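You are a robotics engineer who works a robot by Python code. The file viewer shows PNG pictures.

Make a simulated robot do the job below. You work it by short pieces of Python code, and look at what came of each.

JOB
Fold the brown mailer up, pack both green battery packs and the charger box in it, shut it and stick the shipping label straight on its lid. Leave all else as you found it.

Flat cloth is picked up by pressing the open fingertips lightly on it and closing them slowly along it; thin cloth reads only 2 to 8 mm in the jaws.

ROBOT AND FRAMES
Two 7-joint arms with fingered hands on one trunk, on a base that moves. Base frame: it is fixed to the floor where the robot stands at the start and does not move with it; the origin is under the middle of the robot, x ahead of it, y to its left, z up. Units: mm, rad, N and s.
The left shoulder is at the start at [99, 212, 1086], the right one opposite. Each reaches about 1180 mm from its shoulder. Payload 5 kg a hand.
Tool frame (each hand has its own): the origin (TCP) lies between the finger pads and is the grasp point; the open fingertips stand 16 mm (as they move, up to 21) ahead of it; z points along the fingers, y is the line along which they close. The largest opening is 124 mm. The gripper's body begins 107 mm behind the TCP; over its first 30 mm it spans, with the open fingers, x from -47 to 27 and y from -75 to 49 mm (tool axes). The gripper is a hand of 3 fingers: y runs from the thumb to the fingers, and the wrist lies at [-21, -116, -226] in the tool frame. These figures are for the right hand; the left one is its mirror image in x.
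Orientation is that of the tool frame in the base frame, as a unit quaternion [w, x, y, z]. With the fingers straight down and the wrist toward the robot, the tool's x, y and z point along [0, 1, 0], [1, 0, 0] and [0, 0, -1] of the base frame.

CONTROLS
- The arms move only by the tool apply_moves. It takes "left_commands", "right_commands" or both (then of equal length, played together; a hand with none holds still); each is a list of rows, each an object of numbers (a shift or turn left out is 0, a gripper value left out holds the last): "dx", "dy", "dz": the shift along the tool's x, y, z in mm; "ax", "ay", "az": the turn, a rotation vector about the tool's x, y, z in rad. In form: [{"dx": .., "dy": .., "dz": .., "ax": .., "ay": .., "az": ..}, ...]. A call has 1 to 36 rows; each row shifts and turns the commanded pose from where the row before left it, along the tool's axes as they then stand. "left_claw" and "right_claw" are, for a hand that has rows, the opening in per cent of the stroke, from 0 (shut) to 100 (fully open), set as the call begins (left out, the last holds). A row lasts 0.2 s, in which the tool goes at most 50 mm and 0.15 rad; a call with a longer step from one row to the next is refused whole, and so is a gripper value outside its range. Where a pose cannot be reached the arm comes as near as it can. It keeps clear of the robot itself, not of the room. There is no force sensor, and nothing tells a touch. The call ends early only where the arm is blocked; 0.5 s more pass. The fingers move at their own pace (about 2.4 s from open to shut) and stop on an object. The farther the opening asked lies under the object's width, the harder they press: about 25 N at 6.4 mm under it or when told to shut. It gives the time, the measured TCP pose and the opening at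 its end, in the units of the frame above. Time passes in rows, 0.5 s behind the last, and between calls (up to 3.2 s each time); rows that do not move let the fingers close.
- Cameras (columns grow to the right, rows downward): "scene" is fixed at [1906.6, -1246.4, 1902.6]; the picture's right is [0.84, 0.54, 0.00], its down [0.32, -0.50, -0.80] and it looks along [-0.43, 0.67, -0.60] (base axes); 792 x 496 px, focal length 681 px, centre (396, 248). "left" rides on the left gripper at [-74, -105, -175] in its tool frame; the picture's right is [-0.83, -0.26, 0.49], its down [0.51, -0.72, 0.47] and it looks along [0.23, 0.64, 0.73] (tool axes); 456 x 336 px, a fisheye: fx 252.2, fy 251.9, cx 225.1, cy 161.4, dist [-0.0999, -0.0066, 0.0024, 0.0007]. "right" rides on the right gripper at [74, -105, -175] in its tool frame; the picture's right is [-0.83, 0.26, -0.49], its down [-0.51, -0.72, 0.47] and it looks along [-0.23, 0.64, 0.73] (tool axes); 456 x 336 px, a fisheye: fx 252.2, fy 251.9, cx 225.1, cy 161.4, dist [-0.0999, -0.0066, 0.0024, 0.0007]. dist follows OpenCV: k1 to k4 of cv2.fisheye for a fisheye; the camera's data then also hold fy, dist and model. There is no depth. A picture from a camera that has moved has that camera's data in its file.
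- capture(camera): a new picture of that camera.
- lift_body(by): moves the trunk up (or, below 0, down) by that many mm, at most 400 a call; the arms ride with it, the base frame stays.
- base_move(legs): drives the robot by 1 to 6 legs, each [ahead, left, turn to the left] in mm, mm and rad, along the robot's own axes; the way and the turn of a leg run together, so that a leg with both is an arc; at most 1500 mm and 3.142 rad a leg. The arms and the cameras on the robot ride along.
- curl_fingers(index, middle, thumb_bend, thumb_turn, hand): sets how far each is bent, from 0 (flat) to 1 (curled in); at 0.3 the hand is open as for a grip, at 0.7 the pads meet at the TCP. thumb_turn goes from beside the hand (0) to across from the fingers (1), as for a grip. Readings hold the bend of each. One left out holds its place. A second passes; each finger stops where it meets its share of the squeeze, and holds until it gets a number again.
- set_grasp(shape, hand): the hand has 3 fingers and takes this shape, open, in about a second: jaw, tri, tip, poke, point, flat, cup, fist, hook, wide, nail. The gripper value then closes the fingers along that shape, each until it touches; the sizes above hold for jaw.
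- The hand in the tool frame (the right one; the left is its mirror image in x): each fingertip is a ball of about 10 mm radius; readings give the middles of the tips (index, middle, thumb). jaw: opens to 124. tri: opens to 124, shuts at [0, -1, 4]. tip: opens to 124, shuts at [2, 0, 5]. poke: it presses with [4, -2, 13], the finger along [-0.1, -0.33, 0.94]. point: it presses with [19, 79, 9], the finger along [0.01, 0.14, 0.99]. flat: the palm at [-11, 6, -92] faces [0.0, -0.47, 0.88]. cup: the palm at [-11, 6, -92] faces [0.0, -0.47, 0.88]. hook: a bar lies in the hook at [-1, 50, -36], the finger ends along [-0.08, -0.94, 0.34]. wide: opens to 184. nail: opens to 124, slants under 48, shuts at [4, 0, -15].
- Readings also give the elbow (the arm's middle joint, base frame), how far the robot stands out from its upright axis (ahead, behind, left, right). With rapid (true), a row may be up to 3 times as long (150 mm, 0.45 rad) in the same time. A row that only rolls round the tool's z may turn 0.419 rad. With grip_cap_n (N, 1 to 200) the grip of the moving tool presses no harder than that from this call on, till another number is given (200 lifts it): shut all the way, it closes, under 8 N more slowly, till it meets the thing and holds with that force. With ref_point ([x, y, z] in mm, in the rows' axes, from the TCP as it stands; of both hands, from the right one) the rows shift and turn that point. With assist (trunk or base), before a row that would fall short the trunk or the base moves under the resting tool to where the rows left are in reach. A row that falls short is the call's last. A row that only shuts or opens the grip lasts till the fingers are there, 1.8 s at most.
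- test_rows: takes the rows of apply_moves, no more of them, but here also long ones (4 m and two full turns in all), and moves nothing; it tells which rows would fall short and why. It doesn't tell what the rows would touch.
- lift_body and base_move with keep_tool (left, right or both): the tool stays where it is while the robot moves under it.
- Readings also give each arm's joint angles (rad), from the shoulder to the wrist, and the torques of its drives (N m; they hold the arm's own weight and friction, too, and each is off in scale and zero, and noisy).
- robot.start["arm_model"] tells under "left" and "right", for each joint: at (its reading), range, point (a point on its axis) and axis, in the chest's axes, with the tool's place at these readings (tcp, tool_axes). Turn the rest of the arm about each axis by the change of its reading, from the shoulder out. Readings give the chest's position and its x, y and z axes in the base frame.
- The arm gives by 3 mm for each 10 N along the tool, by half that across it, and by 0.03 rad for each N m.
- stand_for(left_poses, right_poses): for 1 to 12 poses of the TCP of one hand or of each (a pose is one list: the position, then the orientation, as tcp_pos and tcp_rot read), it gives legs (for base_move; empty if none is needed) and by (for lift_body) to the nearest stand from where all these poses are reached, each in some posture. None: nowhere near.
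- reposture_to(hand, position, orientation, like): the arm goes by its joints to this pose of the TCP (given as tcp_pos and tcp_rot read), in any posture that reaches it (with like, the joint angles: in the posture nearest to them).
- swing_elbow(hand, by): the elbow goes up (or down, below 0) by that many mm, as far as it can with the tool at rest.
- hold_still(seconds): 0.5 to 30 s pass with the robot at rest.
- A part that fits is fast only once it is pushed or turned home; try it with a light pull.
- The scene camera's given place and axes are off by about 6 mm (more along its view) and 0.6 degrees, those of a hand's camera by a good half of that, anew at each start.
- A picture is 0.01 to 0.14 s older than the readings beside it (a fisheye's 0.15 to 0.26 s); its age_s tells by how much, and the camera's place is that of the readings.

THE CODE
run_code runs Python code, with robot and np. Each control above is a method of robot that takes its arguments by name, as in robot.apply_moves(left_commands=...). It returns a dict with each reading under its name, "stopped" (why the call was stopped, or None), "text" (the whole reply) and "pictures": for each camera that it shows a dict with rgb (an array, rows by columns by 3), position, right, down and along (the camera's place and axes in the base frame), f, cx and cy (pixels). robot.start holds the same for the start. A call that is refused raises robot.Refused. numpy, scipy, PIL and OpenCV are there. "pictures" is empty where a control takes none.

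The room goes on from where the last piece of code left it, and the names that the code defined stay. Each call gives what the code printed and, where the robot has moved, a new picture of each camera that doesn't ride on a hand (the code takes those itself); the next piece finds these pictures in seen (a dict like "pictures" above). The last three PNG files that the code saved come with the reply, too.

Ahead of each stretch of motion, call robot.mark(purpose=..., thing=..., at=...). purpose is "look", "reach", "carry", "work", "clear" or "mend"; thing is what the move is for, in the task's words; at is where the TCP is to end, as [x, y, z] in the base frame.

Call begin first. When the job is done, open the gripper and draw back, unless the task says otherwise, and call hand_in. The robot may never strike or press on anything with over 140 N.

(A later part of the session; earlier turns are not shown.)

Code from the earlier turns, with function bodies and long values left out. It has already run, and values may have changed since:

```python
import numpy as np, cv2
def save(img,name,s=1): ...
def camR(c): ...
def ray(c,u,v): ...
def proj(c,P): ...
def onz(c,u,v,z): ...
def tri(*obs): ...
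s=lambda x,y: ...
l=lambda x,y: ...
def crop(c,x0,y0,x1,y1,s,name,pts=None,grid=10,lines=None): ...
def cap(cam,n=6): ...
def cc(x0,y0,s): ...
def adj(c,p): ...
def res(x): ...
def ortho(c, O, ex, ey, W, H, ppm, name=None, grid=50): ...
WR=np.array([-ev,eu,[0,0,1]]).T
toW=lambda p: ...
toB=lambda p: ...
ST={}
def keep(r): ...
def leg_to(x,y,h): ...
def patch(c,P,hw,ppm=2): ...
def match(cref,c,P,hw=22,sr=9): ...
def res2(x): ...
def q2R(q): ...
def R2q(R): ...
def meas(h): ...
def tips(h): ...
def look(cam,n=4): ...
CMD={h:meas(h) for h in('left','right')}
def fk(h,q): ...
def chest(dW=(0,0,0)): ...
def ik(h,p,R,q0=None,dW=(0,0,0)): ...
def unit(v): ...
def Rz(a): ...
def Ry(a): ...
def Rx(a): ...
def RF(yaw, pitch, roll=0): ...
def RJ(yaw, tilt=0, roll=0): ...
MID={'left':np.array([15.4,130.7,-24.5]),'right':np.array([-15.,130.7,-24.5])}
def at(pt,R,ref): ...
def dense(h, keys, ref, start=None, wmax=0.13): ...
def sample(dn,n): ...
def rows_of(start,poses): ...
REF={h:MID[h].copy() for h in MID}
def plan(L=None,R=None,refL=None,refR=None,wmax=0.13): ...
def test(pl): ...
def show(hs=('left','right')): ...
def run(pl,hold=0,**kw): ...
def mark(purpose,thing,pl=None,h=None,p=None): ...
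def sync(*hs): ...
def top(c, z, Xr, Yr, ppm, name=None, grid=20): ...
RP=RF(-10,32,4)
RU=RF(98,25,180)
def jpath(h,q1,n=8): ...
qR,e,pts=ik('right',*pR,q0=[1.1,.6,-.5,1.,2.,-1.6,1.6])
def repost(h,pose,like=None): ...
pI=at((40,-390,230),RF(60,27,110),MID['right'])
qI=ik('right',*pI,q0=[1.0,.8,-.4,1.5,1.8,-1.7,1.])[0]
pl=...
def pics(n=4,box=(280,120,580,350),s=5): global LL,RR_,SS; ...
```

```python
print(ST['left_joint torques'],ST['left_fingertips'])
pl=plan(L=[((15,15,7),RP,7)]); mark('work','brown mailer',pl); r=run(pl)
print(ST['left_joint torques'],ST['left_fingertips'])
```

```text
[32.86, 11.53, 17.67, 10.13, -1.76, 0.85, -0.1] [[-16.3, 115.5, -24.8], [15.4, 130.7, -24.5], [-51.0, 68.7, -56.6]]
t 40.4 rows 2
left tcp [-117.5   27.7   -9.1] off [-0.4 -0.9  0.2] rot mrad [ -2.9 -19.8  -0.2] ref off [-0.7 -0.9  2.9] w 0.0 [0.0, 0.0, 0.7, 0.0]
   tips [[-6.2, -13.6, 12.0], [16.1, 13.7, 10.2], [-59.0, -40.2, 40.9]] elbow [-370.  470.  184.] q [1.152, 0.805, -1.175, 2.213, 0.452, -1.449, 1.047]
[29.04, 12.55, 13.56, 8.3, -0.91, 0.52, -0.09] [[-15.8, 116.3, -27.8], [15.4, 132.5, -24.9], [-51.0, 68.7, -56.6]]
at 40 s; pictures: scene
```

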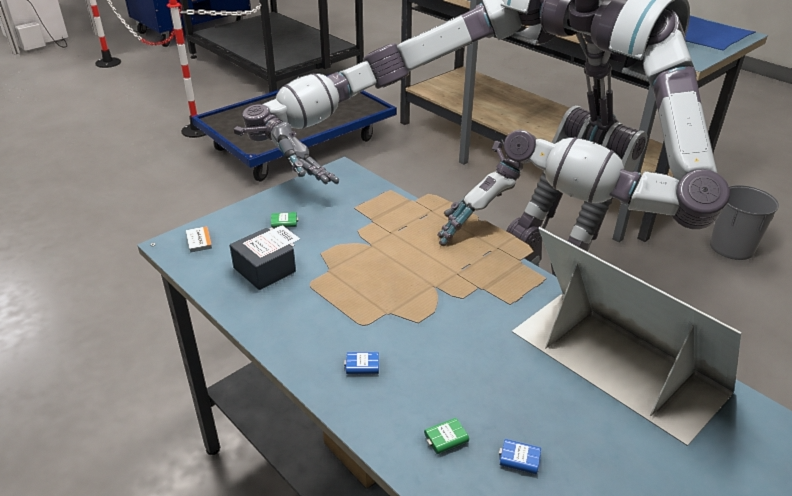

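```python
pl=plan(L=[((8,8,6),RP,8),((-44,-48,6),RP,18),((-50,-55,6),RP,8)]); mark('work','brown mailer',pl); r=run(pl)
pics()
BL=[(-77,-120),(-77,120),(77,120),(77,-120),(-77,-120)]
top(SS,1,(-260,340),(-400,260),2,'r.png')
```

```text
t 42.3 rows 7
left tcp [-182.6  -42.    -8.2] off [-0.5 -0.6  2.1] rot mrad [ -0.6 -22.1   7.9] ref off [-0.8  0.5  5. ] w 118.8 [0.0, 0.0, 0.7, 0.0]
   tips [[-68.1, -83.9, 16.0], [-49.0, -54.9, 11.3], [-123.7, -109.5, 41.8]] elbow [-355.  418.  144.] q [1.122, 0.667, -1.246, 2.3, 0.333, -1.637, 1.157]
at 42 s; pictures: scene, l.png, s.png, r.png
```

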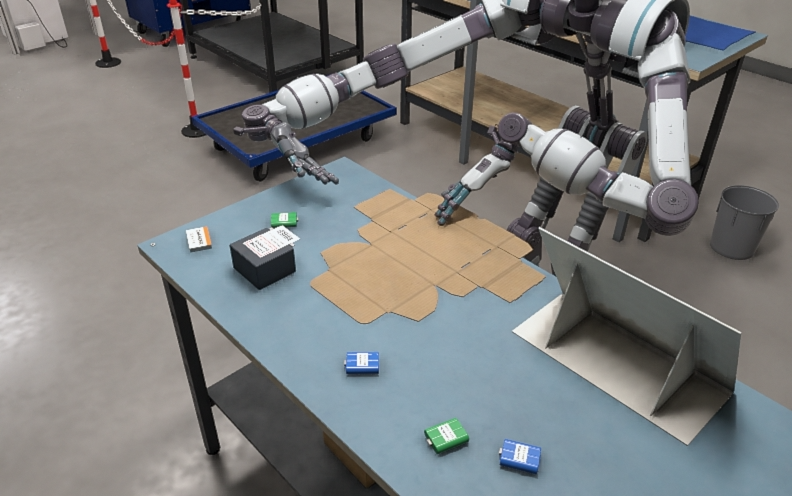

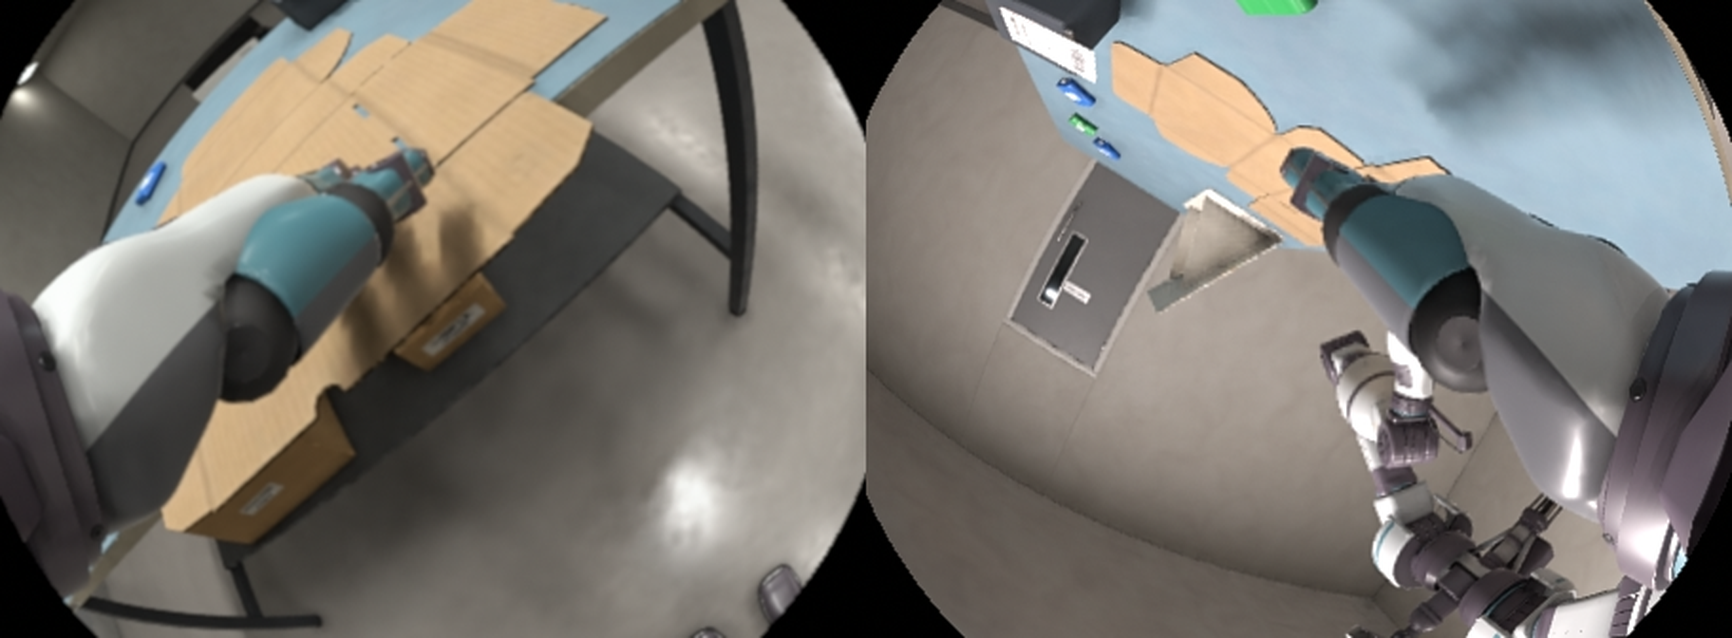

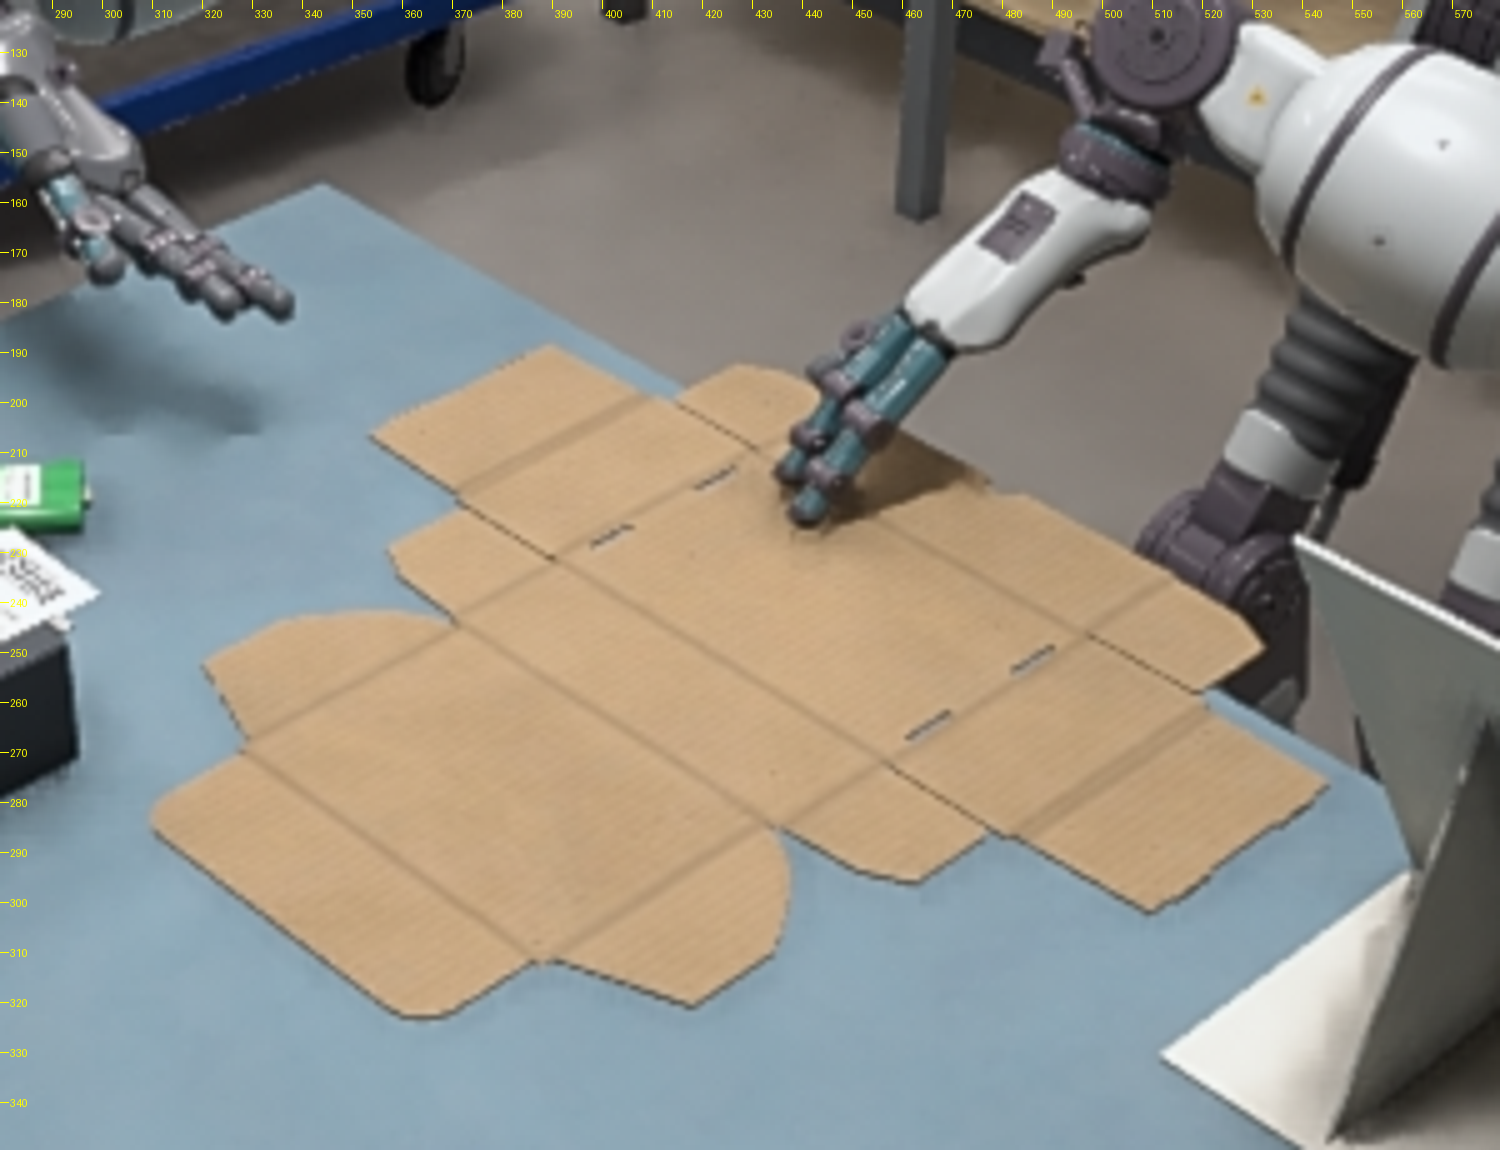

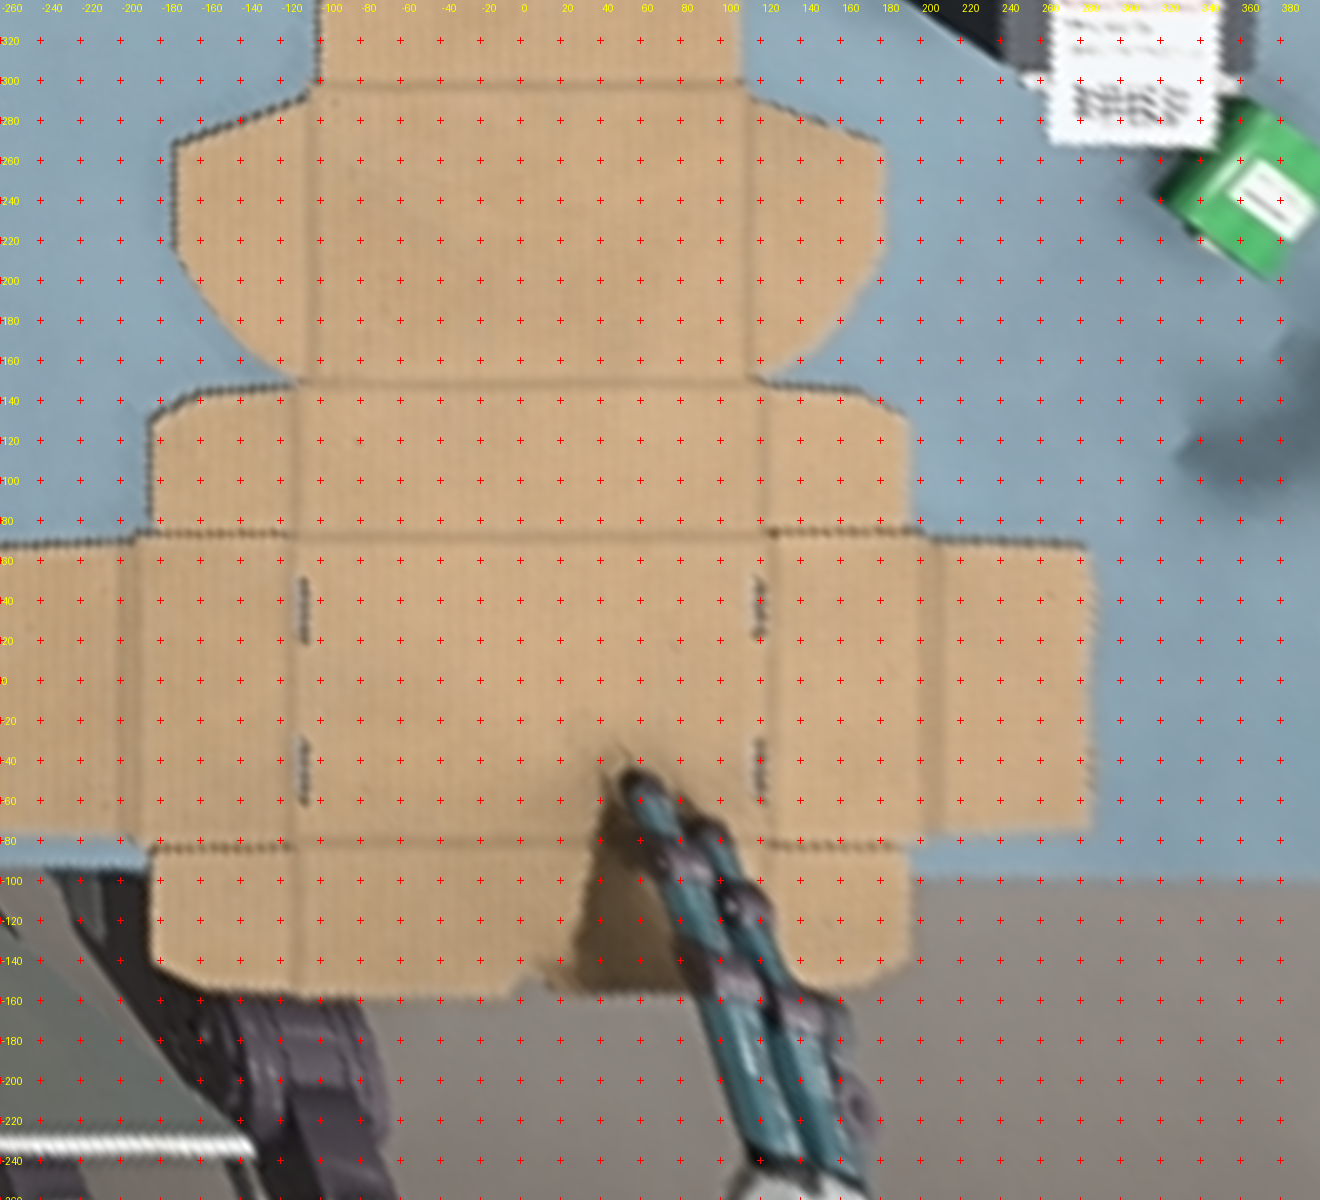

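```python
Z3=np.zeros(3)
RG=RJ(-15,84)
print(RG, RG@[21,-116,-226])
p,R=CMD['left']
pl=plan(L=[(p+[-3,0,10],RF(-10,24,3),20),((-190,5,0),RG,30)],refL=Z3); test(pl)
pl2=plan(L=[(p+[-3,0,10],RF(-10,24,3),20),((-190,5,0),RG,30),((-126,0,0),RG,30),((-190,-50,0),RG,30),((-180,-50,-40),RJ(-15,109),30)],refL=Z3); test(pl2)
for ps in pl2['left'][::4]+[pl2['left'][-1]]:
    q,e,pts=ik('left',*ps); print(round(e,1),q,pts[3],pts[5])
```

```text
[[ 0.3  0.1  1. ]
 [ 1.  -0.  -0.3]
 [ 0.   1.  -0.1]] [-223.4   81.6  -91.7]
12 rows: every row is in reach
left fingertips at the last pose, as now bent (base frame): [[1296.0, 254.0, 971.0], [1321.0, 232.0, 984.0], [1282.0, 298.0, 925.0]]
21 rows: every row is in reach
left fingertips at the last pose, as now bent (base frame): [[1264.0, 301.0, 913.0], [1292.0, 285.0, 927.0], [1239.0, 326.0, 857.0]]
0.0 [ 1.1  0.7 -1.3  2.3  0.2 -1.6  1.2] [-368.   426.5  143.3] [-308.4   -5.9  219. ]
0.0 [ 0.9  0.8 -1.4  2.4 -0.5 -1.4  1.4] [-442.7  475.   134.3] [-395.9   34.6  132.1]
0.0 [ 1.   0.9 -1.7  2.2 -1.3 -1.4  1.9] [-443.4  494.   155.4] [-430.7   74.7   13.1]
0.0 [ 1.2  0.8 -2.   1.9 -1.6 -1.7  2.1] [-380.6  452.1  157.5] [-395.5   86.2  -91.5]
0.0 [ 1.2  0.7 -2.   1.9 -1.6 -1.7  2. ] [-361.5  415.8  139.6] [-401.5   40.1  -91.5]
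0.0 [ 1.1  0.5 -2.   1.5 -1.9 -2.   2.2] [-363.6  335.7   83.2] [-344.    16.1 -222.8]
0.0 [ 1.1  0.5 -2.   1.5 -1.9 -2.   2.2] [-363.6  335.7   83.2] [-344.    16.1 -222.8]
at 42 s; pictures: scene
```

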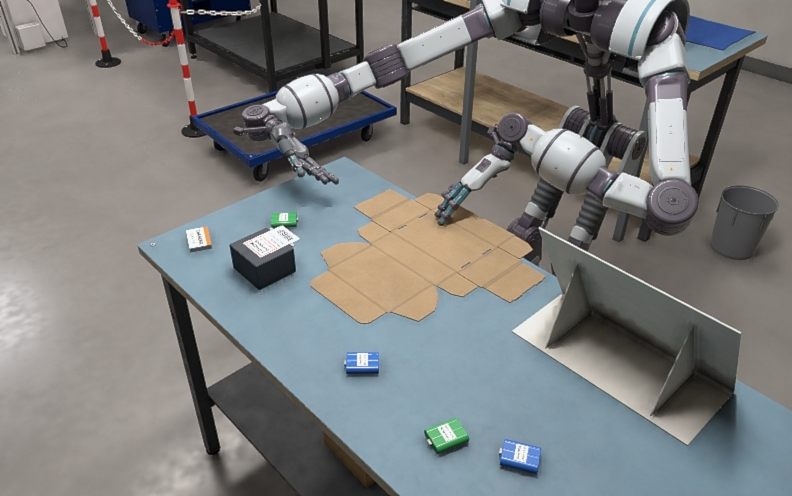

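```python
mark('mend','brown mailer',p=(-126,0,0))
r=run(pl); r=keep(robot.set_grasp(shape='jaw',hand='left')); REF['left']=Z3.copy()
pl=plan(L=[((-127,0,0),RG,14)]); r=run(pl,left_claw=30)
pics()
```

```text
t 45.2 rows 12
left tcp [-190.5    3.7   -1.6] off [-0.5 -1.3 -1.6] rot mrad [-1.1  0.6 -3.4] ref off [-0.3 -1.2 -1.6] w 118.8 [0.0, 0.0, 0.7, 0.0]
   tips [[-211.8, -8.5, 119.1], [-196.7, 20.6, 131.7], [-251.2, -32.6, 72.7]] elbow [-493.  475.  109.] q [0.78, 0.817, -1.546, 1.955, -1.808, -1.431, 2.135]
t 47.7 rows 5
left tcp [-128.3    2.9    0.4] off [-1.3  2.9  0.4] rot mrad [-0.9  3.4 -0.6] ref off [-1.3  2.9  0.4] w 44.9 [0.57, 0.57, 0.53, 1.0]
   tips [[-121.6, -7.0, 29.1], [-116.9, 15.9, 29.9], [-128.0, 2.8, -35.6]] elbow [-469.  465.  106.] q [0.848, 0.785, -1.508, 1.881, -1.74, -1.375, 2.183]
at 48 s; pictures: scene, l.png, s.png
```

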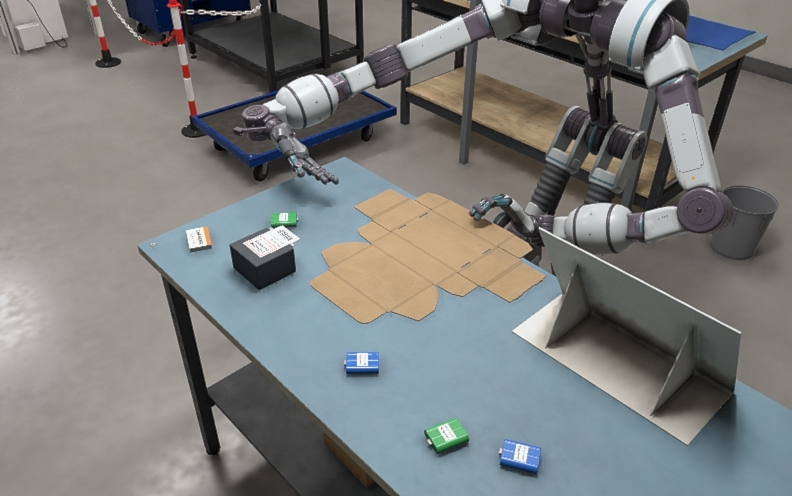

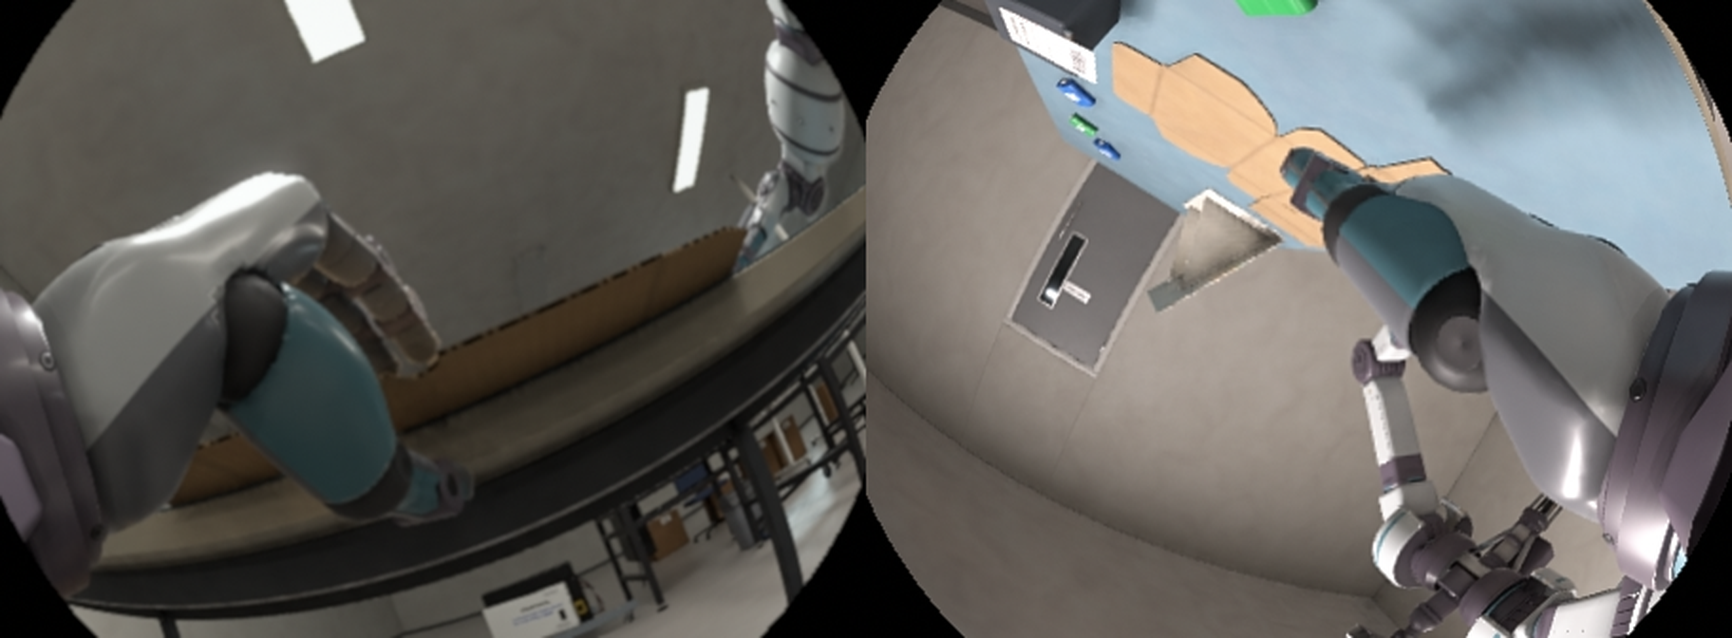

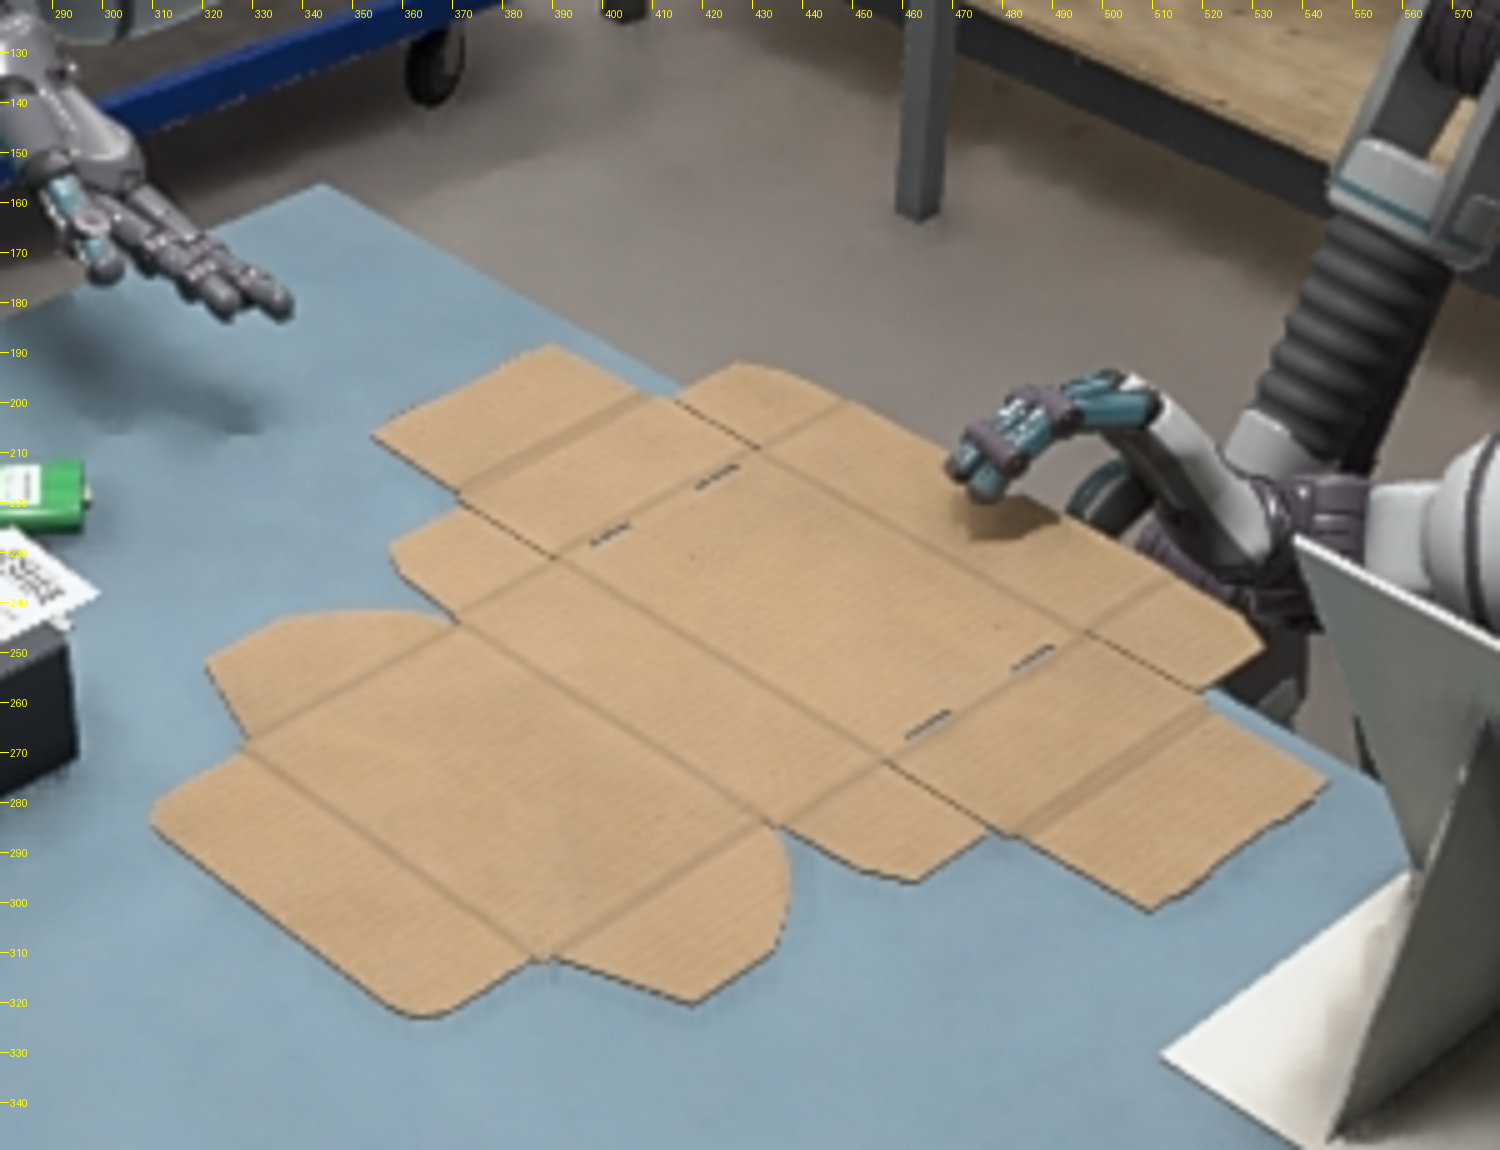

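```python
def grip(h,claw,**kw):
    r=keep(robot.apply_moves(**{h+'_commands':[dict(dx=0)],h+'_claw':claw},**kw)); show([h]); return r
mark('work','brown mailer',p=(-189,-50,0))
r=grip('left',0,grip_cap_n=15)
pl=plan(L=[((-135,-4,0),RG,8),((-183,-46,0),RG,16),((-189,-50,0),RG,8)]); r=run(pl)
pics(); top(SS,1,(-260,340),(-400,260),2,'r.png')
```

```text
left tcp [-128.3    2.8    0.9] off [-1.3  2.8  0.9] rot mrad [ 0.4  1.9 -1.7] ref off [-1.3  2.8  0.9] w 1.6 [0.7, 0.69, 0.71, 1.0]
   tips [[-124.5, -6.2, 10.2], [-118.2, 15.9, 10.6], [-125.9, 2.5, -8.3]] elbow [-469.  465.  106.] q [0.848, 0.785, -1.508, 1.883, -1.74, -1.377, 2.183]
t 51.7 rows 7
left tcp [-190.9  -49.7    0.5] off [-1.9  0.3  0.5] rot mrad [0.7 0.4 4.1] ref off [-1.9  0.3  0.5] w 0.8 [0.7, 0.7, 0.7, 1.0]
   tips [[-188.5, -59.7, 10.5], [-181.0, -35.2, 10.1], [-188.6, -50.0, -8.7]] elbow [-485.  436.   76.] q [0.782, 0.71, -1.548, 1.932, -1.792, -1.415, 2.047]
at 52 s; pictures: scene, l.png, s.png, r.png
```

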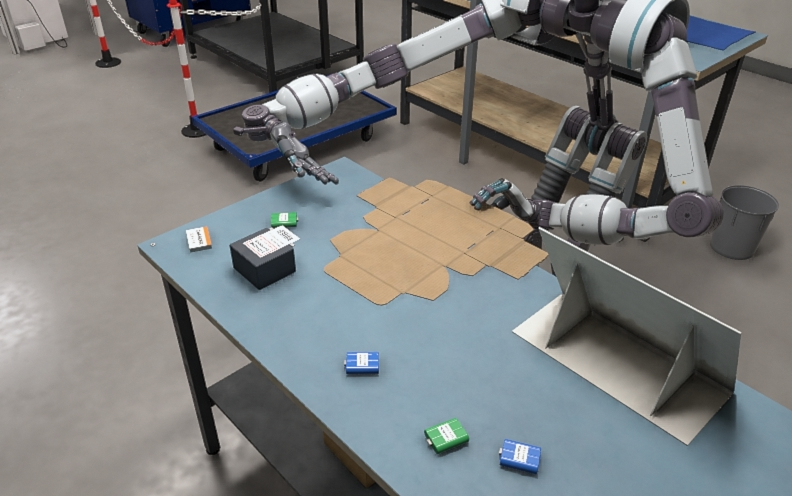

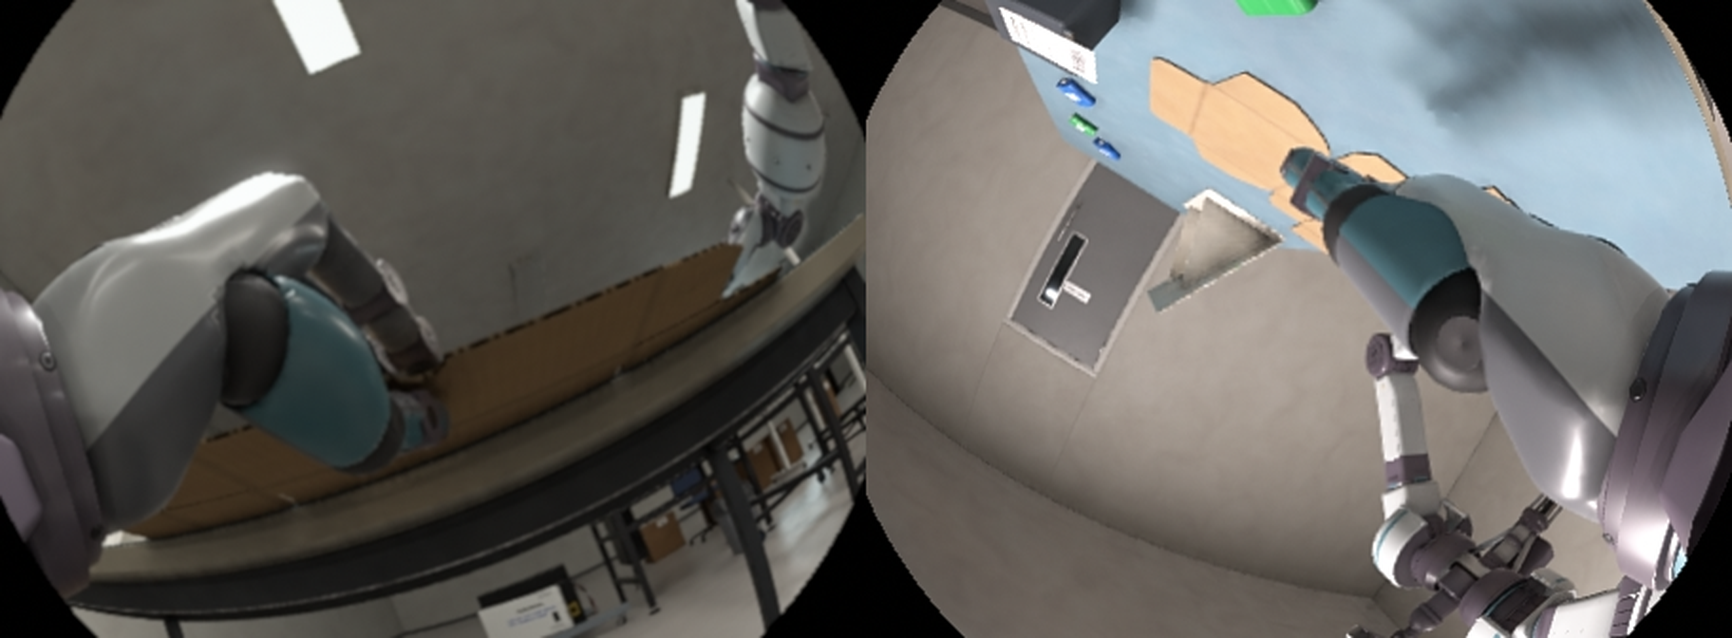

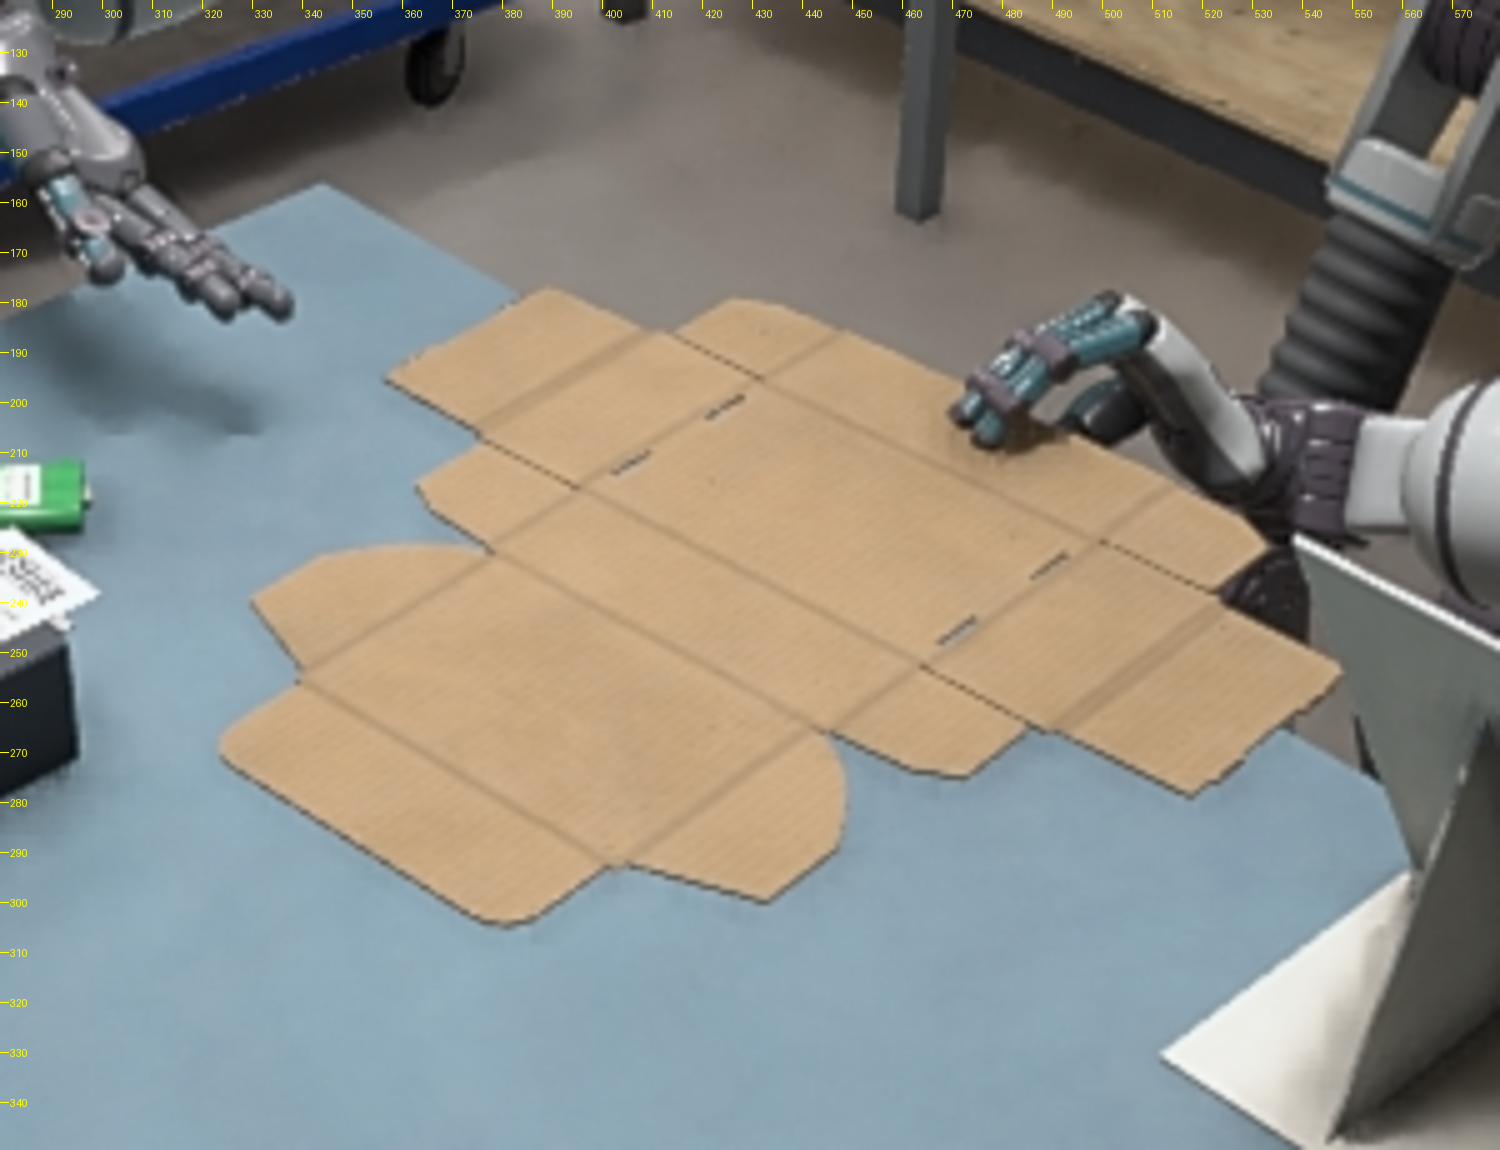

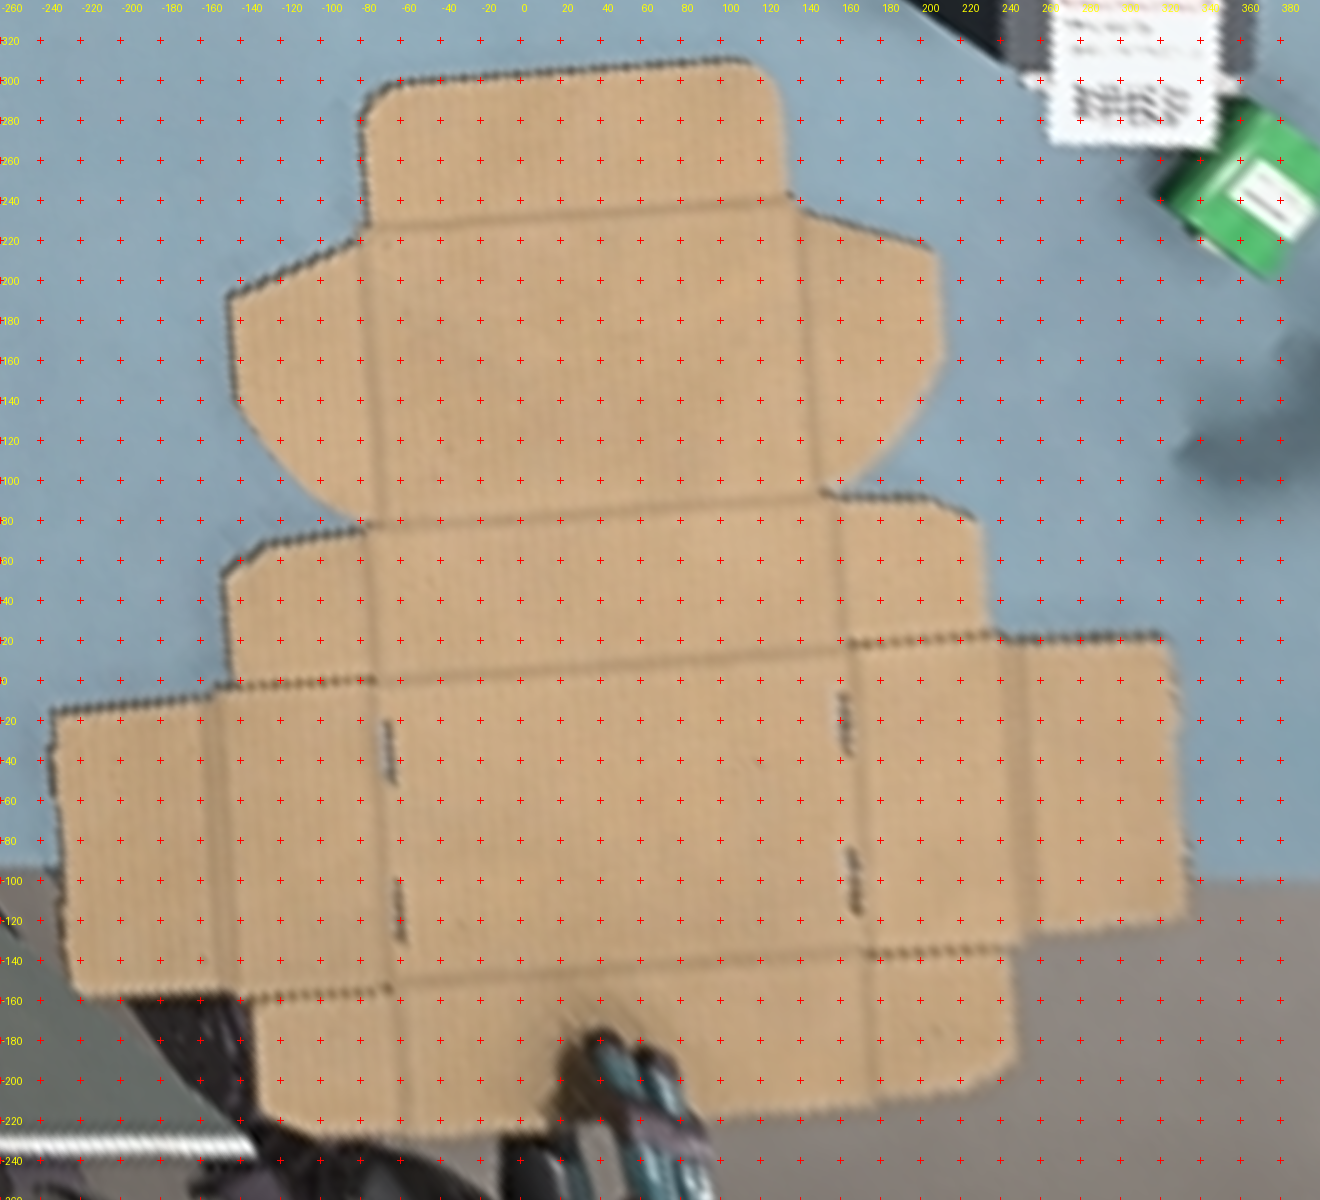

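```python
def about(pose,c,Q): c=np.array(c,float); return (c+Q@(pose[0]-c),Q@pose[1])
P0=about(CMD['left'],(20,-40,0),Rz(-4))
EDGE=(-99.3,0,-2)
keys=[(P0[0],P0[1],7)]+[(*about(P0,EDGE,Ry(-a)),9) for a in (7,14,22)]
pl=plan(L=keys); mark('work','brown mailer',pl); r=run(pl)
pics()
```

```text
t 53.8 rows 7
left tcp [-183.5  -36.2  -33.8] off [-0.1 -0.8  0. ] rot mrad [ 0.3 -3.3 -4.2] ref off [-0.1 -0.8  0. ] w 0.4 [0.7, 0.7, 0.71, 1.0]
   tips [[-185.8, -46.4, -23.9], [-176.9, -23.5, -20.9], [-177.9, -36.7, -41.4]] elbow [-457.  401.   64.] q [0.834, 0.625, -1.59, 1.571, -2.143, -1.646, 2.258]
at 54 s; pictures: scene, l.png, s.png
```

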